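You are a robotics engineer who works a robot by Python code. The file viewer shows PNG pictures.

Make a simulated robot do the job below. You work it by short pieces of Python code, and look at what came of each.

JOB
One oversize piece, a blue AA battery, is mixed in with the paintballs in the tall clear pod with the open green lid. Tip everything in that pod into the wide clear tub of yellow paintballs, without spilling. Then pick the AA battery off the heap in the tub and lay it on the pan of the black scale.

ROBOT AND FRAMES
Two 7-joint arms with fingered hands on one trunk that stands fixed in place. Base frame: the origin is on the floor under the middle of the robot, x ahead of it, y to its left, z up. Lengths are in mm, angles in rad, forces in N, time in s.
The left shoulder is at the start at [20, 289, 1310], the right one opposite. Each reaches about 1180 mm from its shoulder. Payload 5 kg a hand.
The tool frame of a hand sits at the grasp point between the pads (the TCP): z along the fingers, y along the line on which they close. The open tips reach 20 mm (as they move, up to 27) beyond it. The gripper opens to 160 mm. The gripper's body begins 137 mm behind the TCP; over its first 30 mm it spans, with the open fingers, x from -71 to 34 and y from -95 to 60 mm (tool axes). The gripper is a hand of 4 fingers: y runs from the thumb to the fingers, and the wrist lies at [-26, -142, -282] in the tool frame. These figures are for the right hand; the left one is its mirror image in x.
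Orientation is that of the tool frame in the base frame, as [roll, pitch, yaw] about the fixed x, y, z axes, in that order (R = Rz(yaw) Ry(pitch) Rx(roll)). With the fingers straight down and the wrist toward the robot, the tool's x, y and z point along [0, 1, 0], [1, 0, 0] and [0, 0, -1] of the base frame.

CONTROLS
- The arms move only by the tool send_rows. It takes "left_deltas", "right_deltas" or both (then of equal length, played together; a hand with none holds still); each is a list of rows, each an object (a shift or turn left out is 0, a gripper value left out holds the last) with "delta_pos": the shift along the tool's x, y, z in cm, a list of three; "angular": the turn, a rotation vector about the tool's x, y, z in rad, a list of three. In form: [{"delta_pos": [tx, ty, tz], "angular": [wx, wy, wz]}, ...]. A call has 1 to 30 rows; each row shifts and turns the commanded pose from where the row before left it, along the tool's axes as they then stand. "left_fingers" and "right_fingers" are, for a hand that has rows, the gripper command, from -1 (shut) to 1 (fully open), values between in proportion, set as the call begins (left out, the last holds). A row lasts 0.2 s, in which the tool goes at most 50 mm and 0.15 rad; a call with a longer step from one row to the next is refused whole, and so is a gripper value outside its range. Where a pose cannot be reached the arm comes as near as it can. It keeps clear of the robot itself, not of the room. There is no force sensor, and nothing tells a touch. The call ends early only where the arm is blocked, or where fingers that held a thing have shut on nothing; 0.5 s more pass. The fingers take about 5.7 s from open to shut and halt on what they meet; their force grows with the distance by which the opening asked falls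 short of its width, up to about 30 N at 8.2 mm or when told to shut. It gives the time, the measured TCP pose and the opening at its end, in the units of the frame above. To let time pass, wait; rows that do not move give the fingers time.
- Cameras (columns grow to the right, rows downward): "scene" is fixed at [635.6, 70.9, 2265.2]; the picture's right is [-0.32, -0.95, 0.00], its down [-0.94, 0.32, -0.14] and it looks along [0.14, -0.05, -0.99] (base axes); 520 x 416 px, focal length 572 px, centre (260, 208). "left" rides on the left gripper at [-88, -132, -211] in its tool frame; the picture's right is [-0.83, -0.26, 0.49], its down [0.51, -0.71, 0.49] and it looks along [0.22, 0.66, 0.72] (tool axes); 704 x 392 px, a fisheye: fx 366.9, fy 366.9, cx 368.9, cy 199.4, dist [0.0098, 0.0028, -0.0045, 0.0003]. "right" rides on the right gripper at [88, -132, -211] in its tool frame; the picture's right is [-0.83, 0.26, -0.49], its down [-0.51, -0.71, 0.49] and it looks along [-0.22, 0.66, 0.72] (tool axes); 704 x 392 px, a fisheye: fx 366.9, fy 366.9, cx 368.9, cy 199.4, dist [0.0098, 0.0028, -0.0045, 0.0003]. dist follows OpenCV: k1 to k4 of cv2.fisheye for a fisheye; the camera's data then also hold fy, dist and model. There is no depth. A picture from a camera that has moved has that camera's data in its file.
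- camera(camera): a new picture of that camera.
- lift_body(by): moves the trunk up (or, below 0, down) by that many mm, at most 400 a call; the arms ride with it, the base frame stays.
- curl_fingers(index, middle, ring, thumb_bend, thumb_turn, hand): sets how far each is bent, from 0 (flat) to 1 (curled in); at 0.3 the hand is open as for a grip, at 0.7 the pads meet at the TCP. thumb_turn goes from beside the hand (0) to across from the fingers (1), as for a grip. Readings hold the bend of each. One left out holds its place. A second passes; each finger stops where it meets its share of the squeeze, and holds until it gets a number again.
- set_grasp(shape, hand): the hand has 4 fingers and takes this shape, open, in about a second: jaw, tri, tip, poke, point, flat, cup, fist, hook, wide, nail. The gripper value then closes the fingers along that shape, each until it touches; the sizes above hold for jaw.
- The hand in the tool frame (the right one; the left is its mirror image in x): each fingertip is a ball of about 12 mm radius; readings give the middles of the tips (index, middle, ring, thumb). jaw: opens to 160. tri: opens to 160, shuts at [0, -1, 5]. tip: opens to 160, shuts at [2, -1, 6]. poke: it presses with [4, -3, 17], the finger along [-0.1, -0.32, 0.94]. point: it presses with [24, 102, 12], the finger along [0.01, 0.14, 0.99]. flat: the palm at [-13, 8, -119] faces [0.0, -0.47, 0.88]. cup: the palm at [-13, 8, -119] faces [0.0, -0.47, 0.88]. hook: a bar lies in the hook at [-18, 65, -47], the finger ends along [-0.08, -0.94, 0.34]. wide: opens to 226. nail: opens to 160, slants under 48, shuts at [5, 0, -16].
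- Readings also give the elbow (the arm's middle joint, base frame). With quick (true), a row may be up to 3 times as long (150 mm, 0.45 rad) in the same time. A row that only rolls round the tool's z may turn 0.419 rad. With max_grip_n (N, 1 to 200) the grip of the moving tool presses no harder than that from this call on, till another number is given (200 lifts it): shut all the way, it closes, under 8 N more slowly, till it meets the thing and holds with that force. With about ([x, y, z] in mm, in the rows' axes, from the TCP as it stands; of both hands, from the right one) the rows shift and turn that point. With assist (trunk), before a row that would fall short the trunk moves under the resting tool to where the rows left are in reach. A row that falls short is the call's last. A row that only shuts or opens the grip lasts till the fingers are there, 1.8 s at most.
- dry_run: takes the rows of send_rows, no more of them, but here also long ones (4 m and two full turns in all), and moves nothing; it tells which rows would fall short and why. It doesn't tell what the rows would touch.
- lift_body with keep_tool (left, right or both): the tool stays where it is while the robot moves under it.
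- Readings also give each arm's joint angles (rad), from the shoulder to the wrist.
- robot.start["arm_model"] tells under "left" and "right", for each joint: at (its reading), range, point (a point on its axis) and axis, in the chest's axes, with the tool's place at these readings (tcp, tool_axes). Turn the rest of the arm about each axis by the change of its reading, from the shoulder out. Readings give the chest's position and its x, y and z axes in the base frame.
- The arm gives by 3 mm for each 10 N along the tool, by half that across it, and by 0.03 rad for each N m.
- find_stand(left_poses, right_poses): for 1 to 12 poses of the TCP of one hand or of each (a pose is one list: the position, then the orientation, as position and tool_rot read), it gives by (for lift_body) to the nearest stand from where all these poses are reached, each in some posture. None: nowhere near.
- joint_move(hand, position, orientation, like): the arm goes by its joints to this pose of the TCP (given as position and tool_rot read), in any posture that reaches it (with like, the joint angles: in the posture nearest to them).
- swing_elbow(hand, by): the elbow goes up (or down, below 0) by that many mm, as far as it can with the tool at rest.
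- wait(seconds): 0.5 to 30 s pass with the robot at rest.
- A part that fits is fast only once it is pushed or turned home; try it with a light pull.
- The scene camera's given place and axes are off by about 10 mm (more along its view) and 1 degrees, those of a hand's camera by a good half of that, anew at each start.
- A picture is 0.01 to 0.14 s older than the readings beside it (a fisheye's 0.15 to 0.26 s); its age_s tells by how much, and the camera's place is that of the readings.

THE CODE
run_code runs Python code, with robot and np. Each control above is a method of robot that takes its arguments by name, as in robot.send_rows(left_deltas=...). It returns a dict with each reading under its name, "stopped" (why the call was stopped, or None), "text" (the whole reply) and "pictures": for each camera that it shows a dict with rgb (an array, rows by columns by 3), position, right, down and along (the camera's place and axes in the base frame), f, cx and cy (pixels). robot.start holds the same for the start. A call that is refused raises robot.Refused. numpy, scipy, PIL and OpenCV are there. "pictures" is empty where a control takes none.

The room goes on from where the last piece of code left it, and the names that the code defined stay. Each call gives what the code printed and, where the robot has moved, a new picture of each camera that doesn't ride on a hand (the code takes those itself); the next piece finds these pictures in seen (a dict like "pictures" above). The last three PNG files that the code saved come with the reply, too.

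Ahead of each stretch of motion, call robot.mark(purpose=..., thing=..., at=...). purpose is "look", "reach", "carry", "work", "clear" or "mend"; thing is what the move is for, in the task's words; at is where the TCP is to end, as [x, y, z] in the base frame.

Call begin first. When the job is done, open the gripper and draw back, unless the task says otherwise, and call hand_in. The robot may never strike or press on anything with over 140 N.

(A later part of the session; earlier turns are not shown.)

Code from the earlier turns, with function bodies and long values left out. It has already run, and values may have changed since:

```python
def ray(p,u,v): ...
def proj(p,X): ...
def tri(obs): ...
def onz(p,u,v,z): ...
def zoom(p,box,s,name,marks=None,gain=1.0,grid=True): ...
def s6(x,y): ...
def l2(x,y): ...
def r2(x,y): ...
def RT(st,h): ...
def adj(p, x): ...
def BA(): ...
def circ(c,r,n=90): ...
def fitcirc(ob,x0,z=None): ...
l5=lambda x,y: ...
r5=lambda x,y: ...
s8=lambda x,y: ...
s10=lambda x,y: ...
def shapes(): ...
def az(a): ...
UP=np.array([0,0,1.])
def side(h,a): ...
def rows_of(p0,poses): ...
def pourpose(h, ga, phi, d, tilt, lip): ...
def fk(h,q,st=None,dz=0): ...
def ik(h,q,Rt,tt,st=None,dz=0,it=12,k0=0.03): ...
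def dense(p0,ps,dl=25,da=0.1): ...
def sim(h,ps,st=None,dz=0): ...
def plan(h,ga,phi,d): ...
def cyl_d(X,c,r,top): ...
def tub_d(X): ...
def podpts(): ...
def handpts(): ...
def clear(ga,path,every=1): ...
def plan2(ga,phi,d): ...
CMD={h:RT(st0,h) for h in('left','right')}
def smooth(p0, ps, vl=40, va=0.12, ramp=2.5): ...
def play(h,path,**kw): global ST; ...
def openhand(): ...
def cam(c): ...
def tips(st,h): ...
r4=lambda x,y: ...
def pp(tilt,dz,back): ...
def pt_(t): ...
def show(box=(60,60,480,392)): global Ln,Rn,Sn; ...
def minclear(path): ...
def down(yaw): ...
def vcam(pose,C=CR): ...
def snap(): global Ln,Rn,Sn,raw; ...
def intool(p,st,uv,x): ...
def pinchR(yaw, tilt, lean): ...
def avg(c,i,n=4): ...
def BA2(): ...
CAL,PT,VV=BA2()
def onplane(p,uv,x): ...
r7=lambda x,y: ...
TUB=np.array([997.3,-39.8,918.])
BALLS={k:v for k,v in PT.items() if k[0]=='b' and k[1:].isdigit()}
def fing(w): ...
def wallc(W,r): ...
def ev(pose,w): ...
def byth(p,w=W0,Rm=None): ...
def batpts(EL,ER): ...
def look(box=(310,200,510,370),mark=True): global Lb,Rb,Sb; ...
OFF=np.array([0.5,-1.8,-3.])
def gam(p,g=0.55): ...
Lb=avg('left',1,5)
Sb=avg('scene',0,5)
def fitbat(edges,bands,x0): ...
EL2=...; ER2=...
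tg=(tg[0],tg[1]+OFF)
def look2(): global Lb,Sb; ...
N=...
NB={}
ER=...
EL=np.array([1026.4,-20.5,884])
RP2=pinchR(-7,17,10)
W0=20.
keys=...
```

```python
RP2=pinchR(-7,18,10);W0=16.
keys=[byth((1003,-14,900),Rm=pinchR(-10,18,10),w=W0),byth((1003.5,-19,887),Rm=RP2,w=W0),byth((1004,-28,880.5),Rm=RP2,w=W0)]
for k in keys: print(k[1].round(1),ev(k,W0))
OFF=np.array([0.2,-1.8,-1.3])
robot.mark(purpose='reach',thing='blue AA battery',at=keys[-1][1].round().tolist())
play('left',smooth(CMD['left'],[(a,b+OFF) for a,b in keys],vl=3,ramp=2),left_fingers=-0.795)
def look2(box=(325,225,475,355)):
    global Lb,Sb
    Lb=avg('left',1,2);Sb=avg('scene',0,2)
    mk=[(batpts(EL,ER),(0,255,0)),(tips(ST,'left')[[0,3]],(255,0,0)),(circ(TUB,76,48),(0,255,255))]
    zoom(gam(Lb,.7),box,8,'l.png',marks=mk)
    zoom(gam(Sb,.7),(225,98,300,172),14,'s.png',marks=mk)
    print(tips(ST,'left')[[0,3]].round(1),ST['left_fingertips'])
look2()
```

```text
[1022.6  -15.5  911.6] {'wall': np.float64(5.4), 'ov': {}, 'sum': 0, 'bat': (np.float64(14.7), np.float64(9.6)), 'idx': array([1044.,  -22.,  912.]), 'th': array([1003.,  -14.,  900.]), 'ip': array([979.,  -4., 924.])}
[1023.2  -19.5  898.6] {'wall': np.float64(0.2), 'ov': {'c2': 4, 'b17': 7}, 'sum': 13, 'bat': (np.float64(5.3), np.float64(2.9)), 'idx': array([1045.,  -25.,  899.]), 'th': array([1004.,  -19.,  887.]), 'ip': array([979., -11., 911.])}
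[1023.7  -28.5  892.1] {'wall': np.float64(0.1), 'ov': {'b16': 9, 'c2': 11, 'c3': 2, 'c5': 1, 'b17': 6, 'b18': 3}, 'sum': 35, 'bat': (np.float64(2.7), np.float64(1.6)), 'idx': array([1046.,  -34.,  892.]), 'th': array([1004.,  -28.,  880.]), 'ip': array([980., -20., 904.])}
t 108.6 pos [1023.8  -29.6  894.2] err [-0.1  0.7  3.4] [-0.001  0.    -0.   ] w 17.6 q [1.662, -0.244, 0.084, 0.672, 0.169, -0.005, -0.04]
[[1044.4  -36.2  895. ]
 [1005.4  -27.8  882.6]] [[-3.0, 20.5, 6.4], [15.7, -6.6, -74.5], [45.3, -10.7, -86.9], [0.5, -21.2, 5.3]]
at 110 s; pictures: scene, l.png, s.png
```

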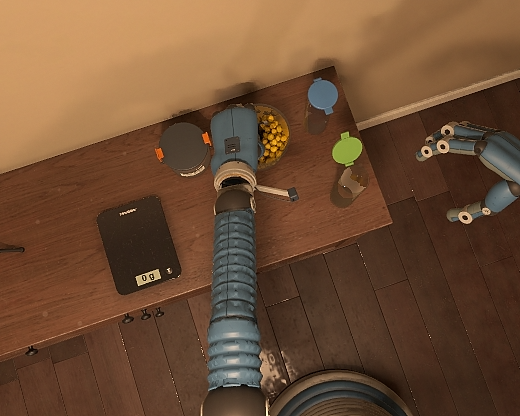

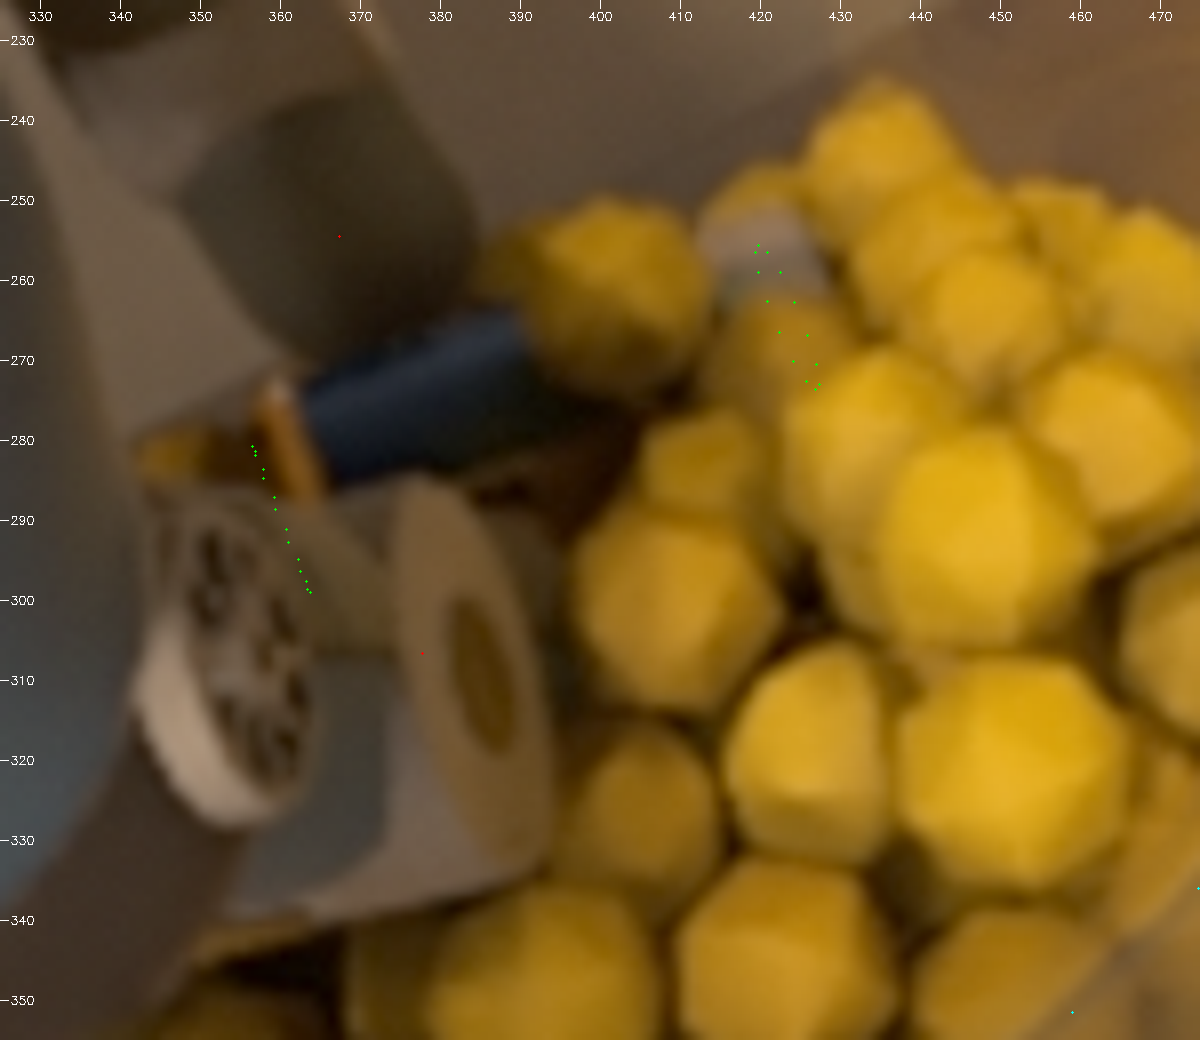

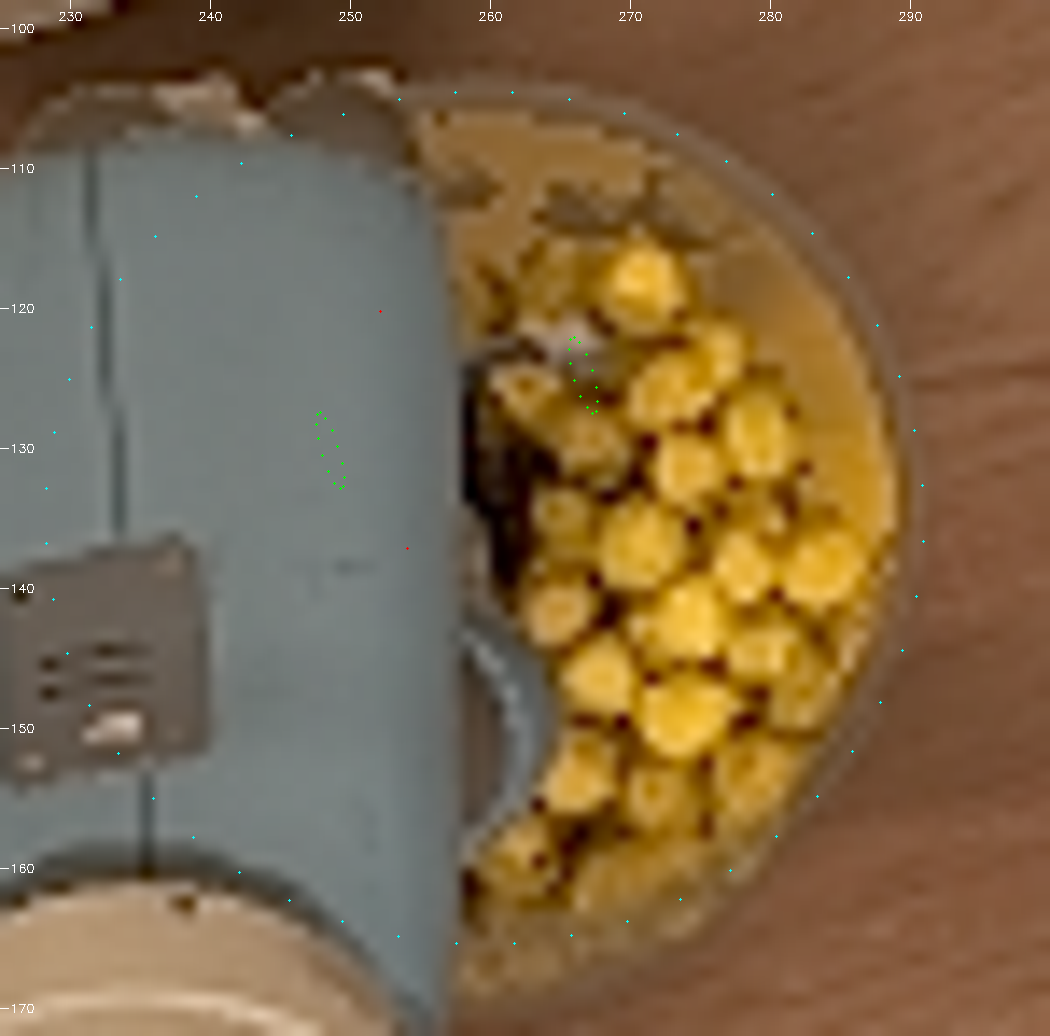

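```python
play('left',[CMD['left']],left_fingers=-1,max_grip_n=12)
look2();print(ST['left_bend'])
```

```text
t 115.4 pos [1022.8  -30.5  893.2] err [-1.1 -0.2  2.4] [-0.    -0.002  0.001] w 5.8 q [1.663, -0.246, 0.08, 0.674, 0.171, -0.003, -0.037]
[[1040.6  -36.   893.3]
 [1009.   -27.2  882.9]] [[-2.3, 17.5, 6.1], [16.6, -6.2, -82.7], [45.1, -11.3, -94.8], [2.5, -16.6, 5.0]]
[0.66, 0.97, 0.99, 0.69, 1.0]
at 117 s; pictures: scene, l.png, s.png
```

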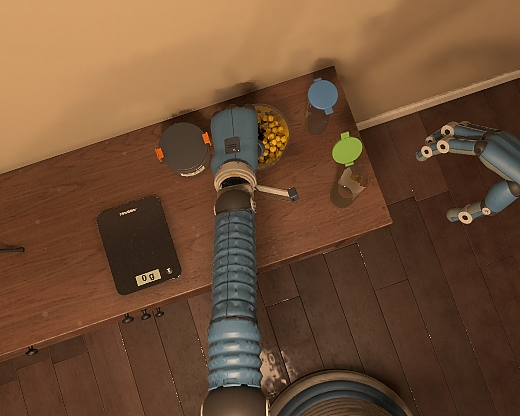

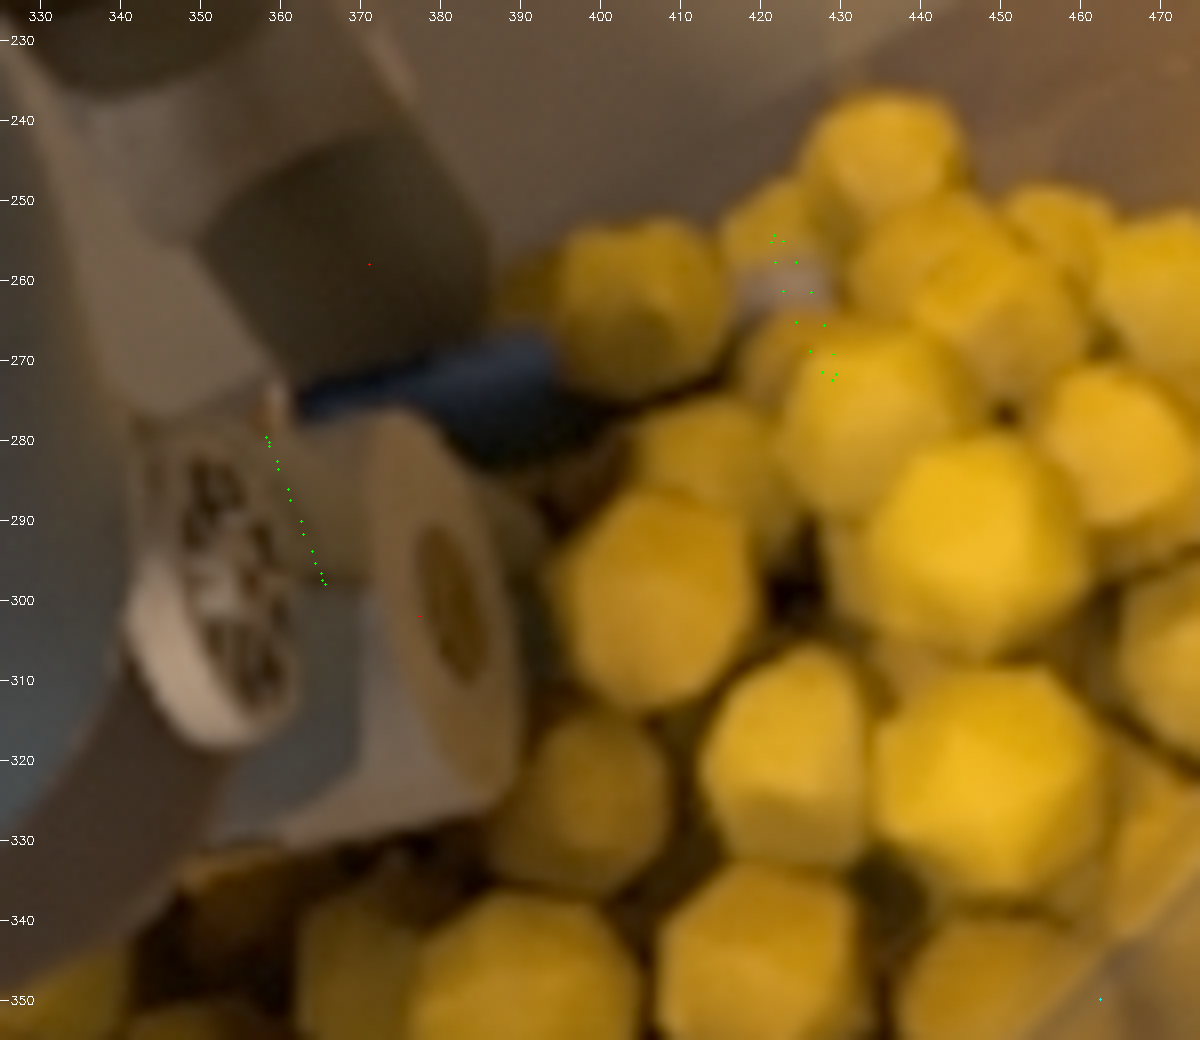

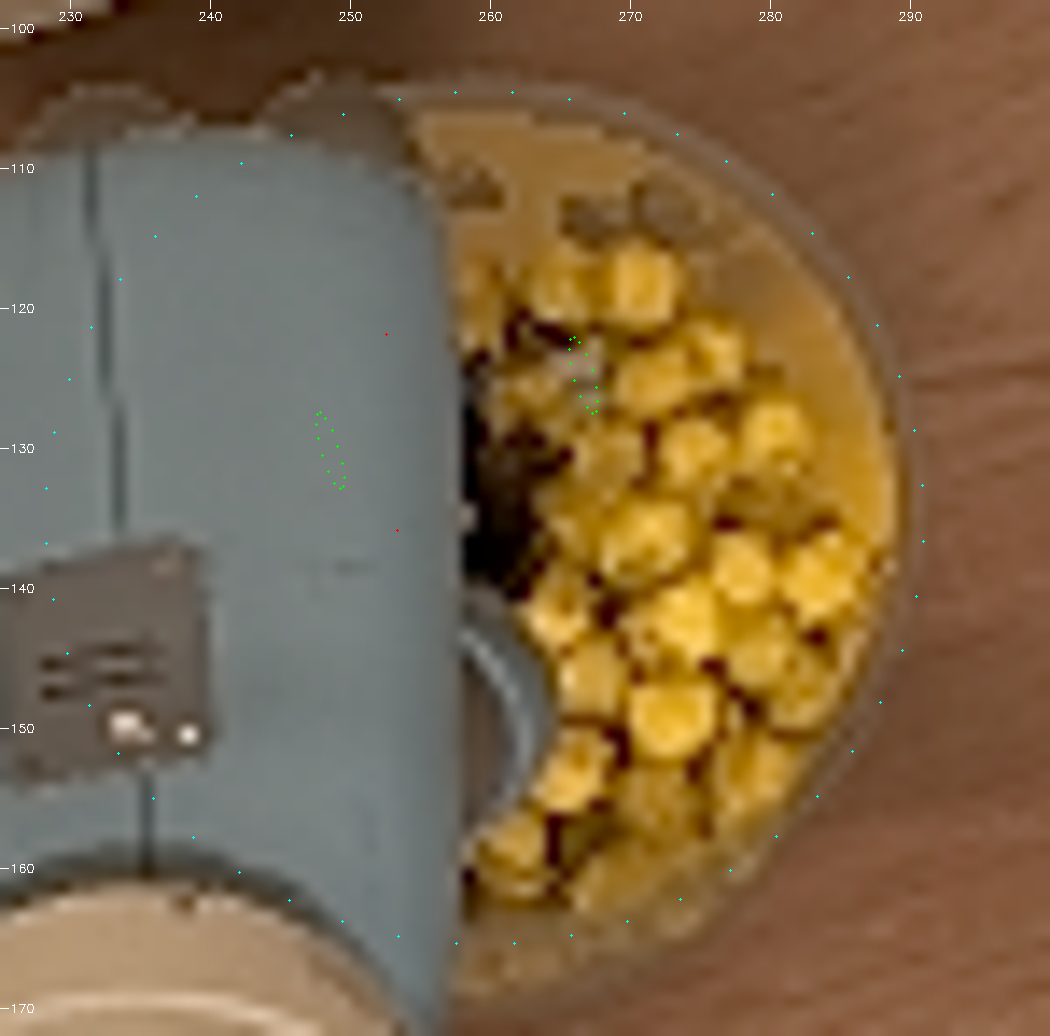

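```python
robot.mark(purpose='carry',thing='blue AA battery',at=[865,340,832])
Rm,t=CMD['left']
play('left',smooth(CMD['left'],[(Rm,t+[-1,6,14]),(Rm,t+[-8,10,58])],vl=5,ramp=3))
look2()
Rb=avg('right',2,2);zoom(Rb,(200,110,360,270),6,'r.png',gain=1.4)
```

```text
t 120.9 pos [1015.1  -18.4  950. ] err [-0.8  1.9  1.2] [-0.    -0.002  0.001] w 4.9 q [1.812, -0.216, 0.134, 0.848, 0.159, 0.024, -0.049]
[[1032.9  -23.9  950.1]
 [1001.3  -15.1  939.7]] [[-2.3, 17.5, 6.1], [15.3, -4.0, -91.8], [44.9, -8.0, -103.0], [2.5, -16.6, 5.0]]
at 121 s; pictures: scene, l.png, s.png, r.png
```

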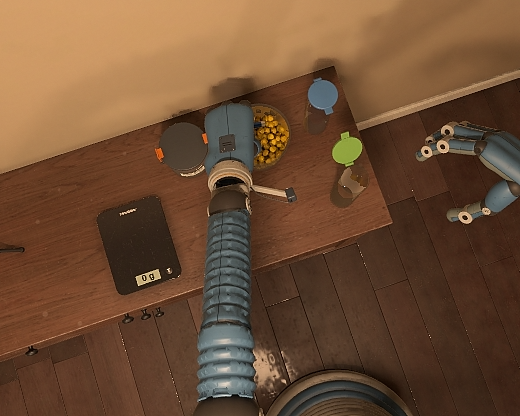

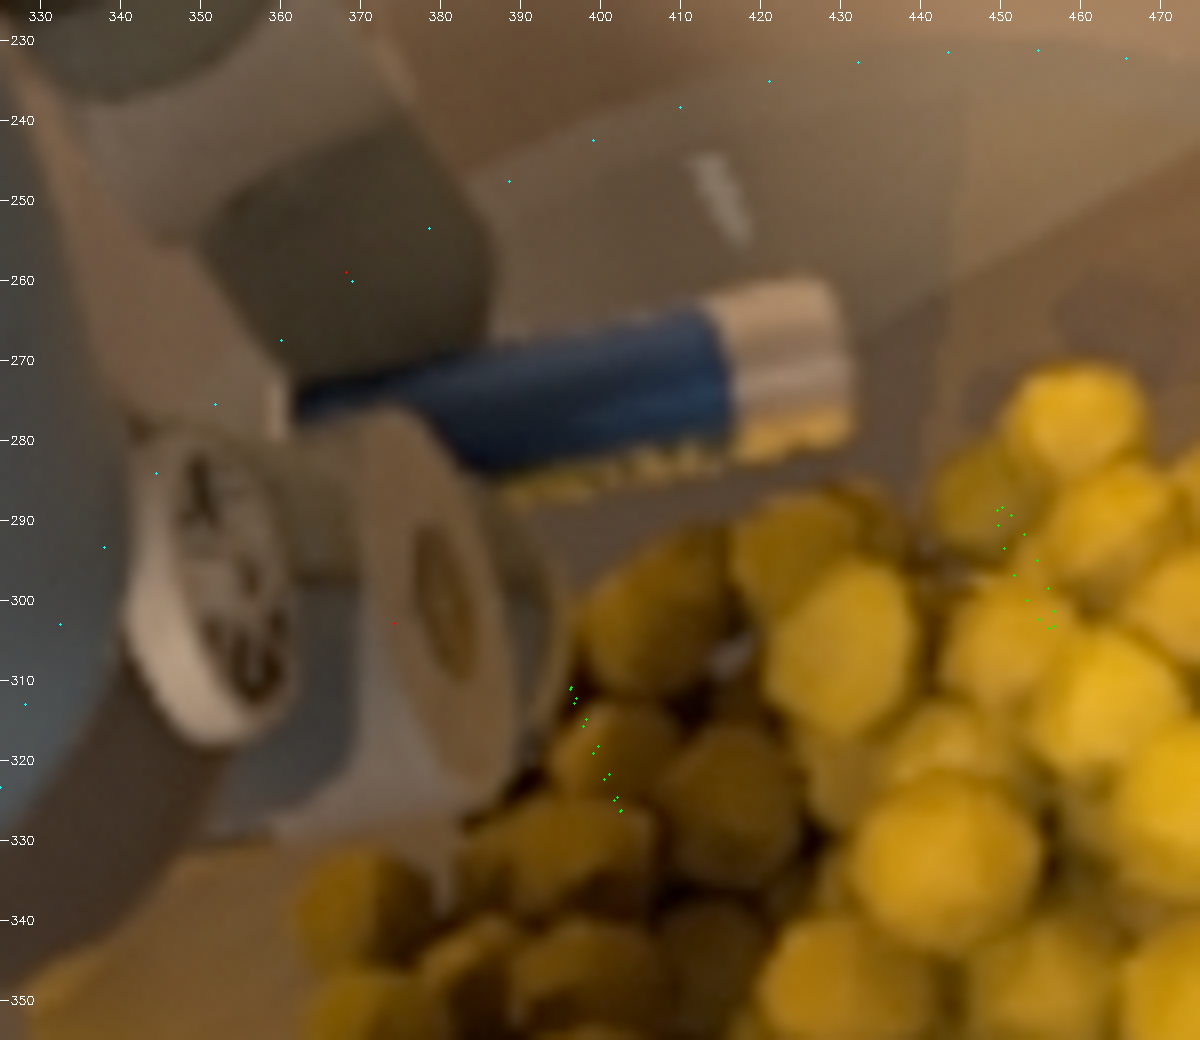

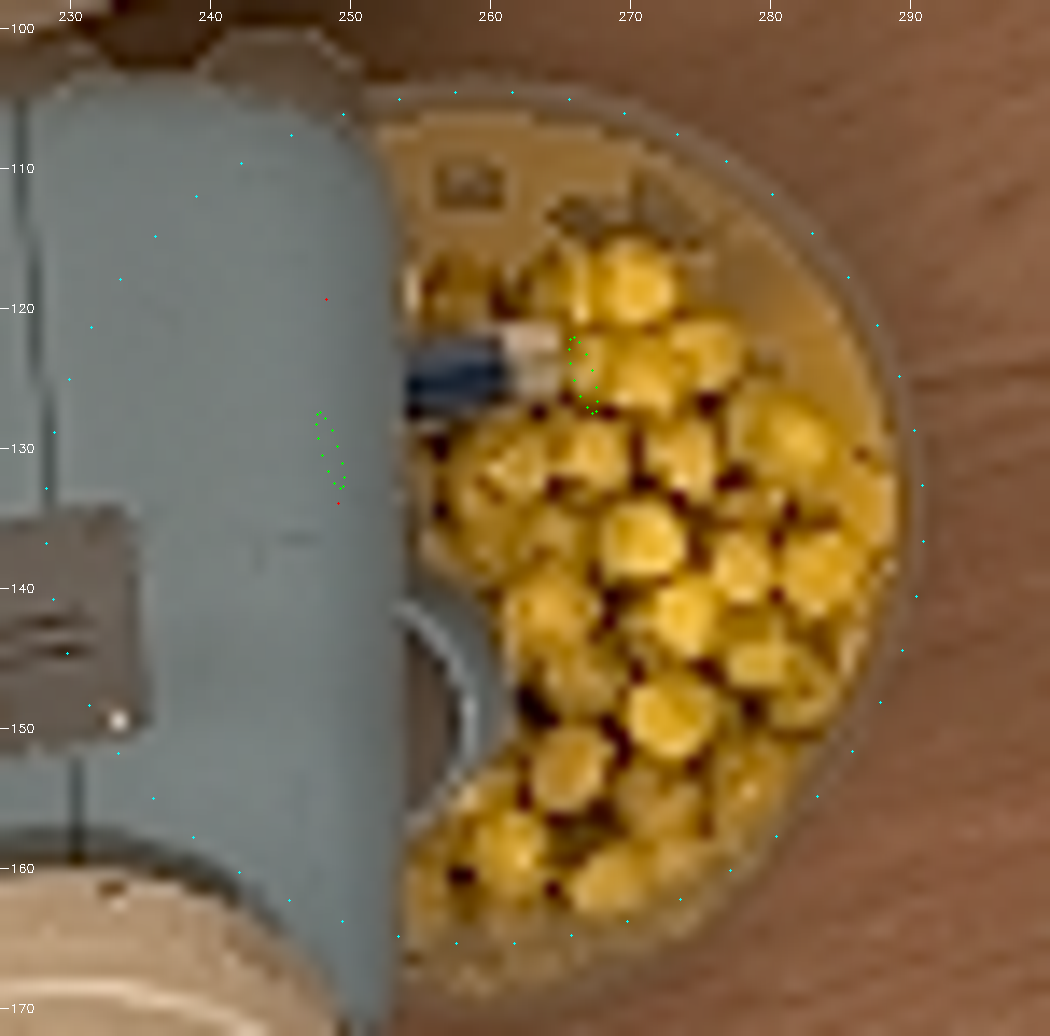

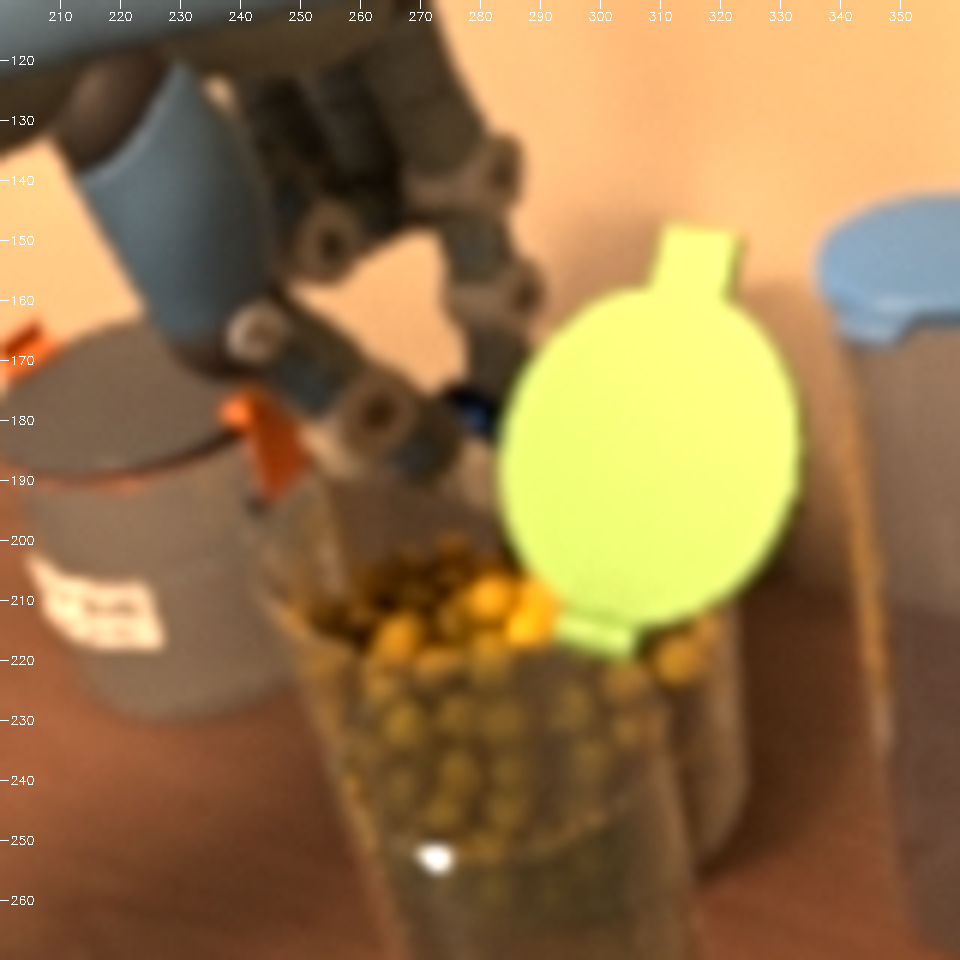

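```python
A_,B_=fitbat([(Sb,uv,1) for uv in [(255,122.6),(260,121.7),(264,120.8)]]+[(Sb,uv,-1) for uv in [(255,128.3),(260,127.3),(264,126.5)]]+[(Lb,uv,1) for uv in [(359,271.5),(390,266.3),(413,262.5),(427,259.8)]]+[(Lb,uv,-1) for uv in [(390,288.3),(414,284),(430,281)]],[(Sb,(261.2,124.2)),(Lb,(416.5,272.5))],[1016,-50,938,0,0])
print(A_.round(1),B_.round(1),tri([(Lb,430,270.5),(Sb,265,123.6)]),tri([(Lb,360.5,282),(Rb,276.5,178.5)]))
Rm,t=RT(ST,'left')
At,Bt=Rm.T@(A_-t),Rm.T@(B_-t);print(At.round(1),Bt.round(1))
for uv in [(97,214),(157,193.5),(118.5,297),(183.5,275.5),(169.5,271.5)]: print(onz(Sb,*uv,816))
zoom(Sb,(80,180,210,310),7,'s.png',gain=1.6,marks=[(np.array([[868,335,816.]]),(0,255,0))])
```

```text
[-0.4 -0.5 -0.2  0.4  0.4  0.4  0.2  0.5  0.6  0.8 -0.7 -0.7 -0.7  0.4 -0.3]
[1017.2  -11.8  948.5] [1017.5  -56.2  927.8] (array([1017. ,  -59.7,  926.7]), [0.6, 0.6]) (array([1029.4,   -9.7,  933.1]), [3.0, 3.0])
[7.  0.7 0.6] [-32.7  -0.3  29.4]
[962.1 412.3 816. ]
[963.1 251.2 816. ]
[743.3 420.7 816. ]
[741.7 250.3 816. ]
[762.6 280.7 816. ]
at 121 s; pictures: s.png
```

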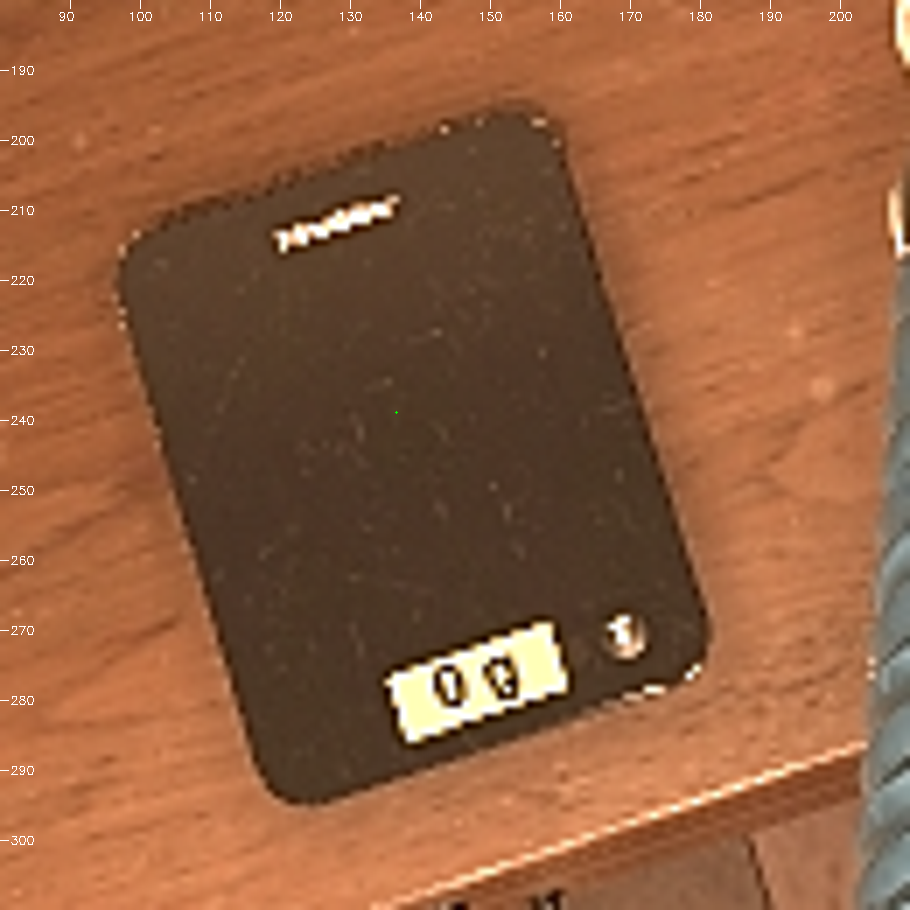

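```python
RS=pinchR(0,1,27);mid=(At+Bt)/2
low=(batpts(At,Bt)@RS.T)[:,2].min();tl=(np.array(ST['left_fingertips'])@RS.T)[:,2];print(low,tl)
tS=np.array([866,333,0.])-RS@mid;tS[2]=816-low
print(tS)
path=smooth(CMD['left'],[(pinchR(-6,15,12),np.array([985,25,985.])),(pinchR(-2,5,23),np.array([890,270,960.])),(RS,tS+UP*22)],vl=24,va=0.07,ramp=4)
txt=robot.dry_run(left_deltas=rows_of(CMD['left'],path+[(RS,tS)]))['text'];print(len(path),txt)
if txt.startswith('every'):
    robot.mark(purpose='carry',thing='blue AA battery',at=tS.round().tolist())
    play('left',path)
def look3():
    global Lb,Sb,Rb
    Lb=avg('left',1,2);Sb=avg('scene',0,2);Rb=avg('right',2,3);Rm,t=RT(ST,'left')
    mk=[(batpts(At,Bt)@Rm.T+t,(0,255,0)),(tips(ST,'left')[[0,3]],(255,0,0)),(np.array([PT[k] for k in('logo','dTR','dTL','dBL')]),(0,0,255))]
    zoom(gam(Lb,.7),(250,150,600,392),4,'l.png',marks=mk)
    zoom(gam(Sb,.7),(80,180,210,310),7,'s.png',marks=mk)
    zoom(gam(Rb,.7),(60,170,200,290),8,'r.png',marks=mk)
    print(tips(ST,'left')[[0,3]].round(1),ST['left_fingertips'])
look3()
```

```text
-18.149296855035768 [-4.08487577 74.76713488 71.23900634 -5.87886743]
[865.66865953 351.25087335 834.14929686]
24 every row is in reach
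left fingertips at the last pose, as now bent (base frame): [[882.0, 346.0, 830.0], [859.0, 407.0, 910.0], [855.0, 439.0, 906.0], [848.0, 352.0, 829.0]]
t 127.0 pos [863.6 351.  856.6] err [-2.1 -0.3  0.5] [-0.003  0.     0.002] w 4.9 q [1.726, 0.705, 0.686, 1.192, -0.119, -0.229, -0.456]
[[881.2 346.2 852.5]
 [846.8 350.4 850.6]] [[-2.3, 17.5, 6.1], [15.3, -4.0, -91.8], [44.9, -8.0, -103.0], [2.1, -16.9, 5.3]]
at 127 s; pictures: scene, l.png, s.png, r.png
```

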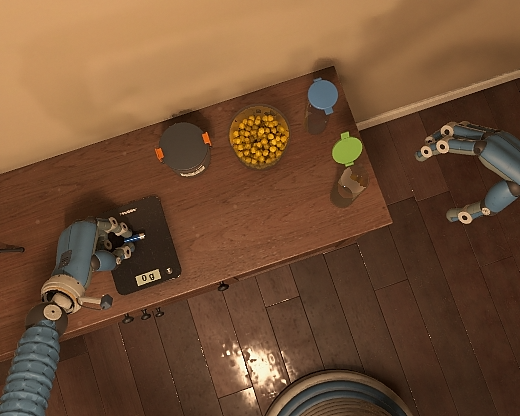

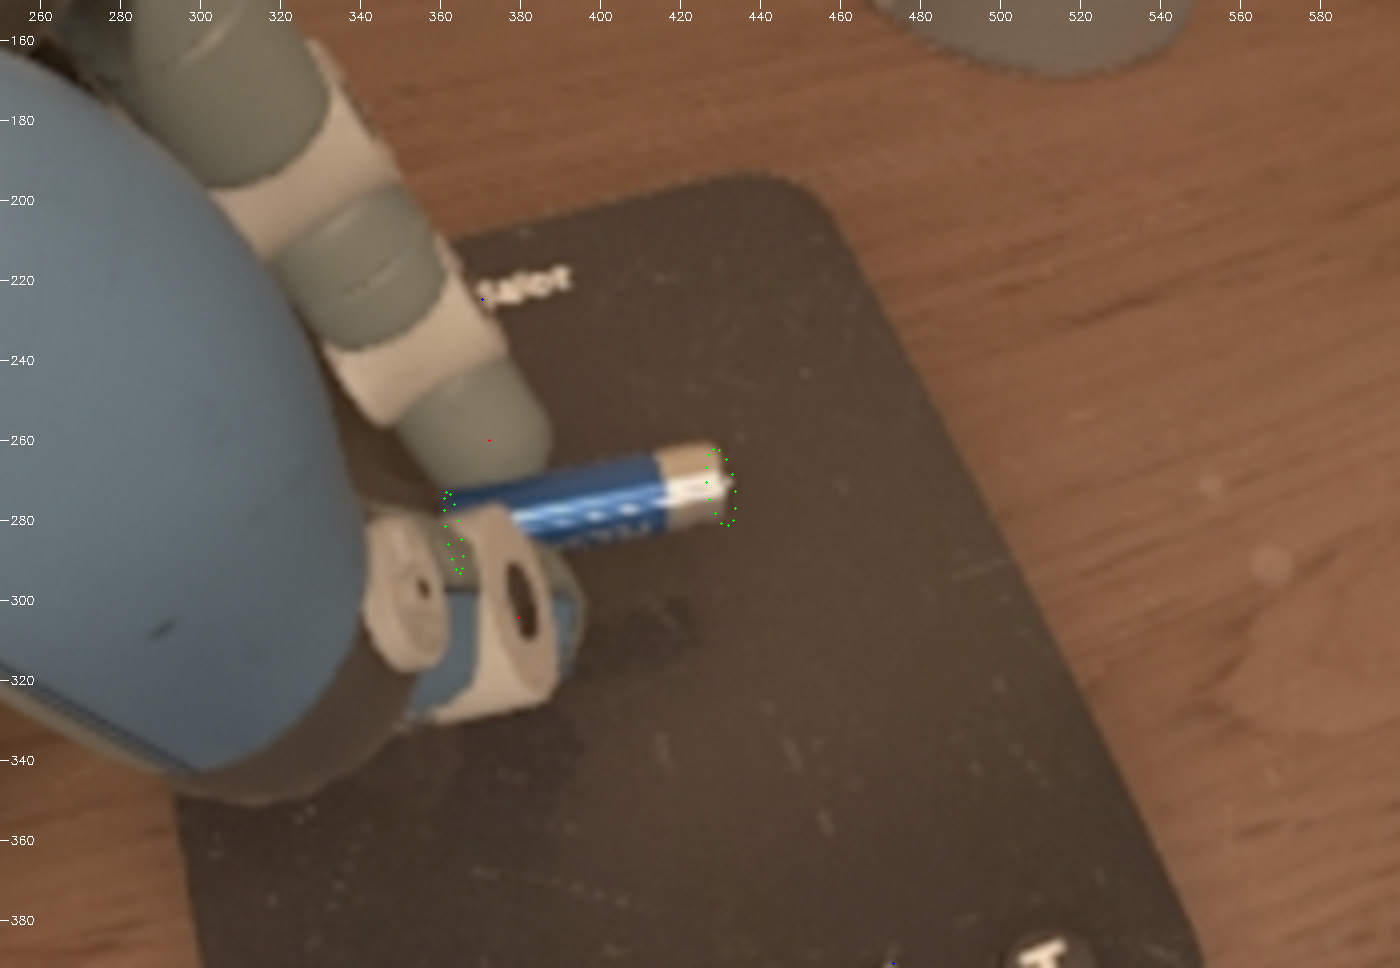

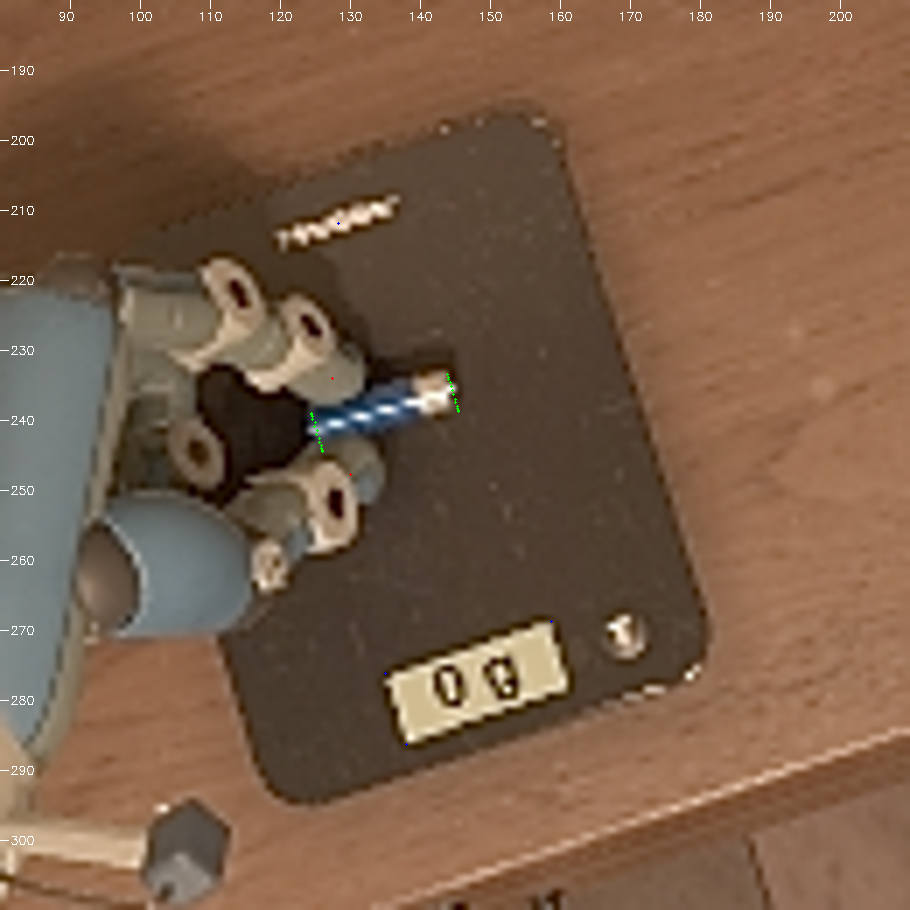

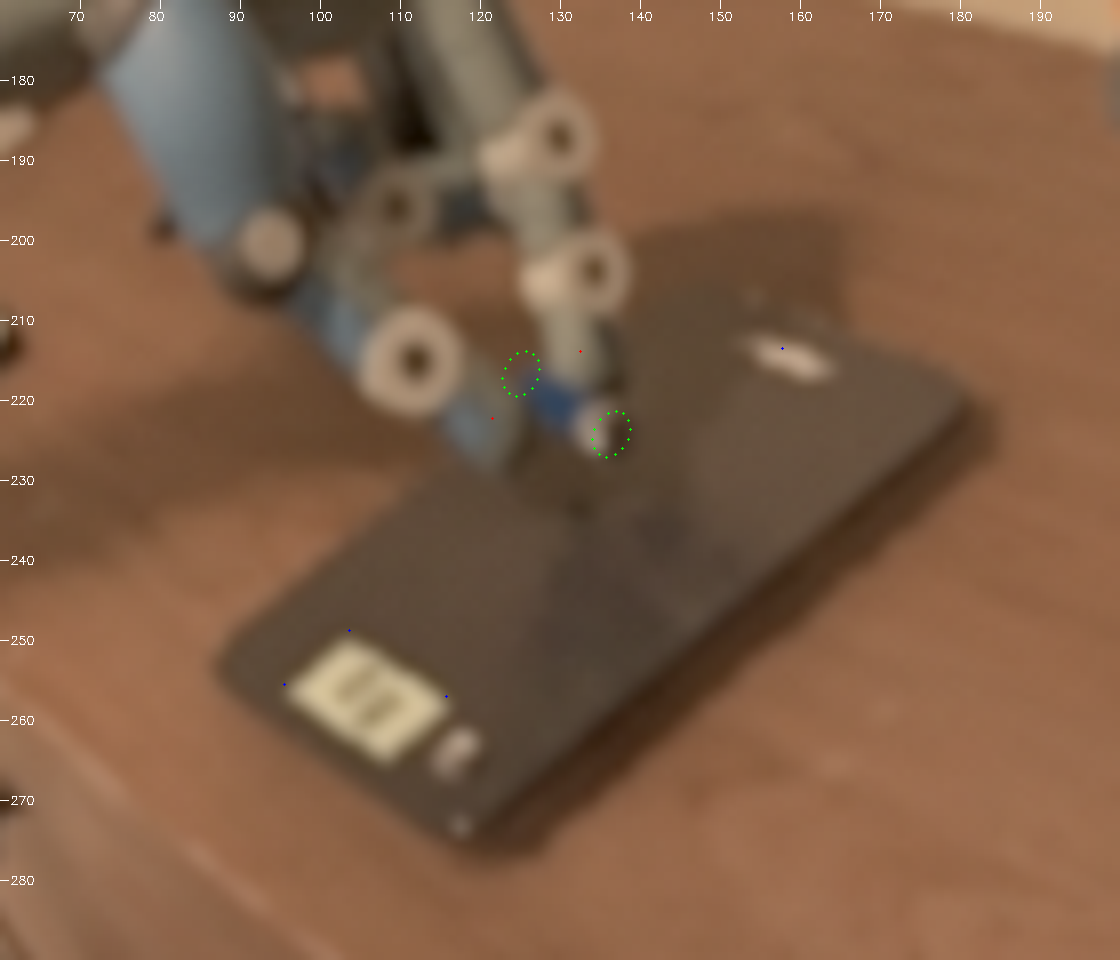

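```python
print(tri([(Lb,250+572/4,150+276/4),(Sb,80+399/7,180+205/7)]),tri([(Lb,250+1271/4,150+564/4),(Sb,197.6,235.6)]))
play('left',smooth(CMD['left'],[(RS,tS)],vl=4,ramp=3))
look3()
```

```text
(array([941.2, 312.8, 815.5]), [1.0, 1.0]) (array([828.6, 187.2, 798.9]), [0.3, 0.3])
t 129.0 pos [865.8 355.6 841.4] err [0.1 4.3 7.3] [-0.004  0.004  0.004] w 4.9 q [1.679, 0.698, 0.716, 1.148, -0.113, -0.244, -0.473]
[[883.4 350.8 837.3]
 [848.8 354.1 836. ]] [[-2.3, 17.5, 6.1], [15.3, -4.0, -91.8], [44.9, -8.0, -103.0], [1.1, -17.1, 5.3]]
at 129 s; pictures: scene, l.png, s.png, r.png
```

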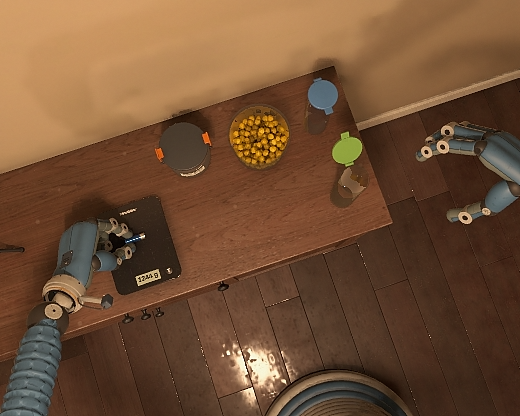

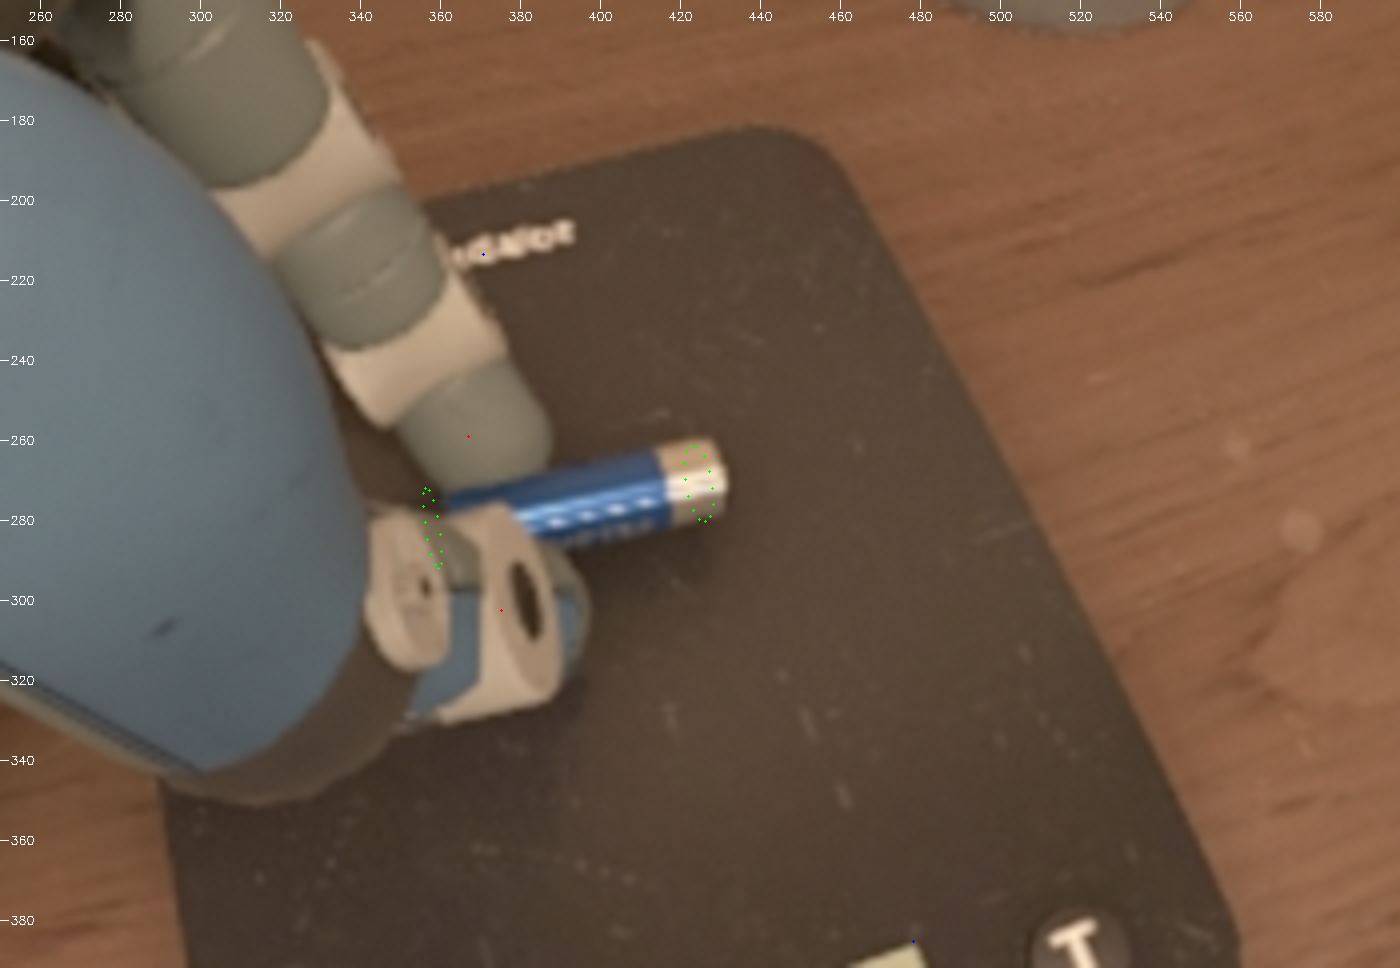

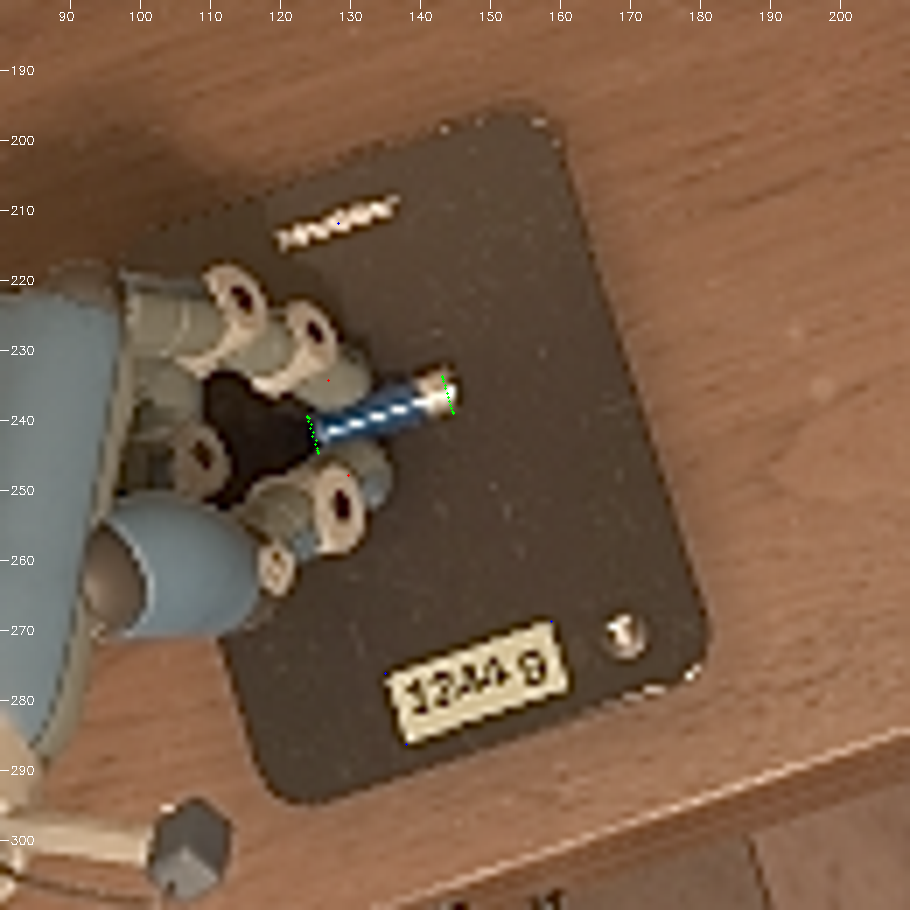

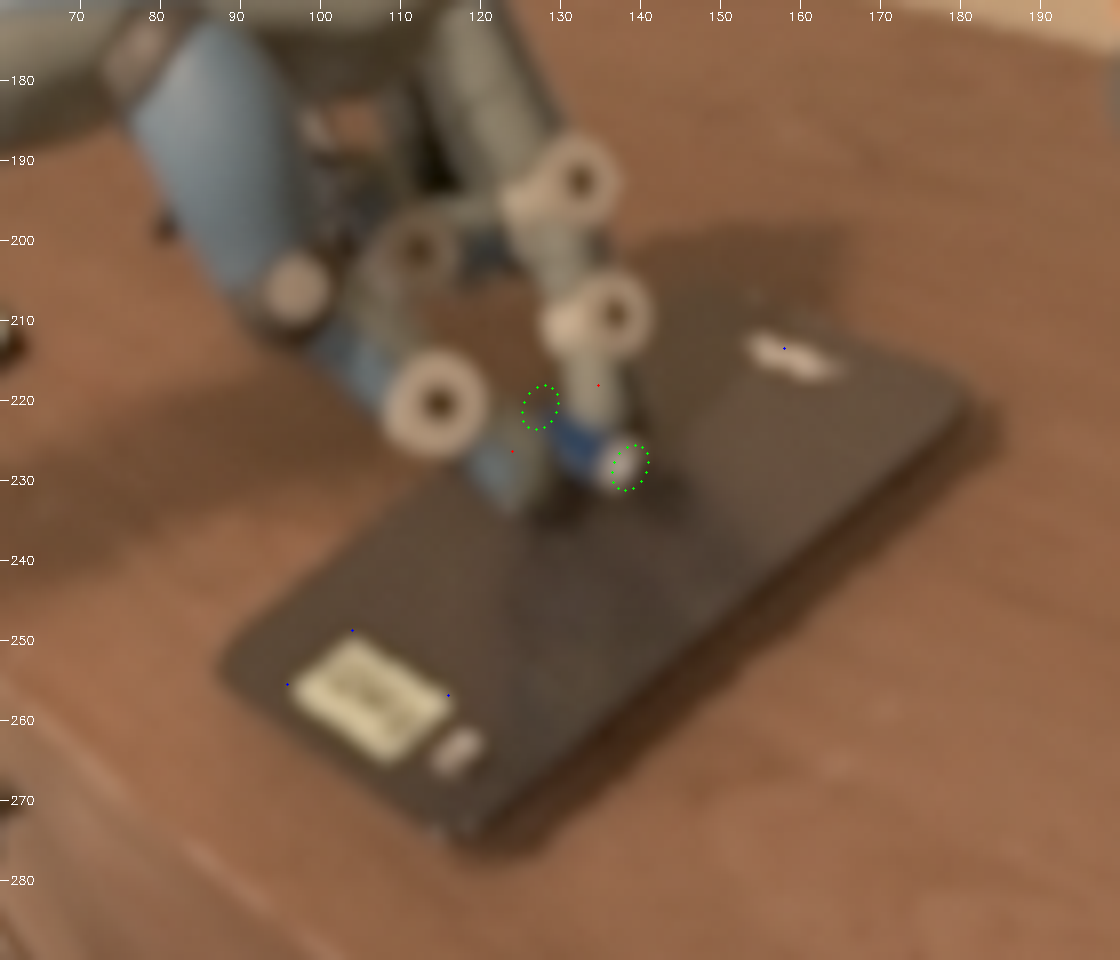

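```python
robot.mark(purpose='clear',thing='blue AA battery',at=[780,400,1040])
play('left',[(RS,tS+UP*2),(RS,tS+UP*4)])
zoom(gam(cam('scene'),.7),(80,180,210,310),4,'s1.png')
play('left',[CMD['left']]*3,left_fingers=-0.72)
look3()
```

```text
t 129.6 pos [864.3 352.3 840.5] err [-1.4  1.   2.4] [-0.002  0.004  0.006] w 4.8 q [1.684, 0.698, 0.709, 1.157, -0.115, -0.237, -0.469]
t 131.6 pos [866.4 353.3 840.6] err [0.7 2.  2.5] [-0.004  0.     0.003] w 22.3 q [1.681, 0.702, 0.717, 1.159, -0.115, -0.234, -0.476]
[[890.5 348.6 835.6]
 [839.6 350.  835.8]] [[-1.8, 24.0, 7.0], [16.4, -5.0, -73.8], [45.0, -10.9, -87.0], [-0.9, -26.9, 5.3]]
at 132 s; pictures: scene, l.png, s.png, r.png
```

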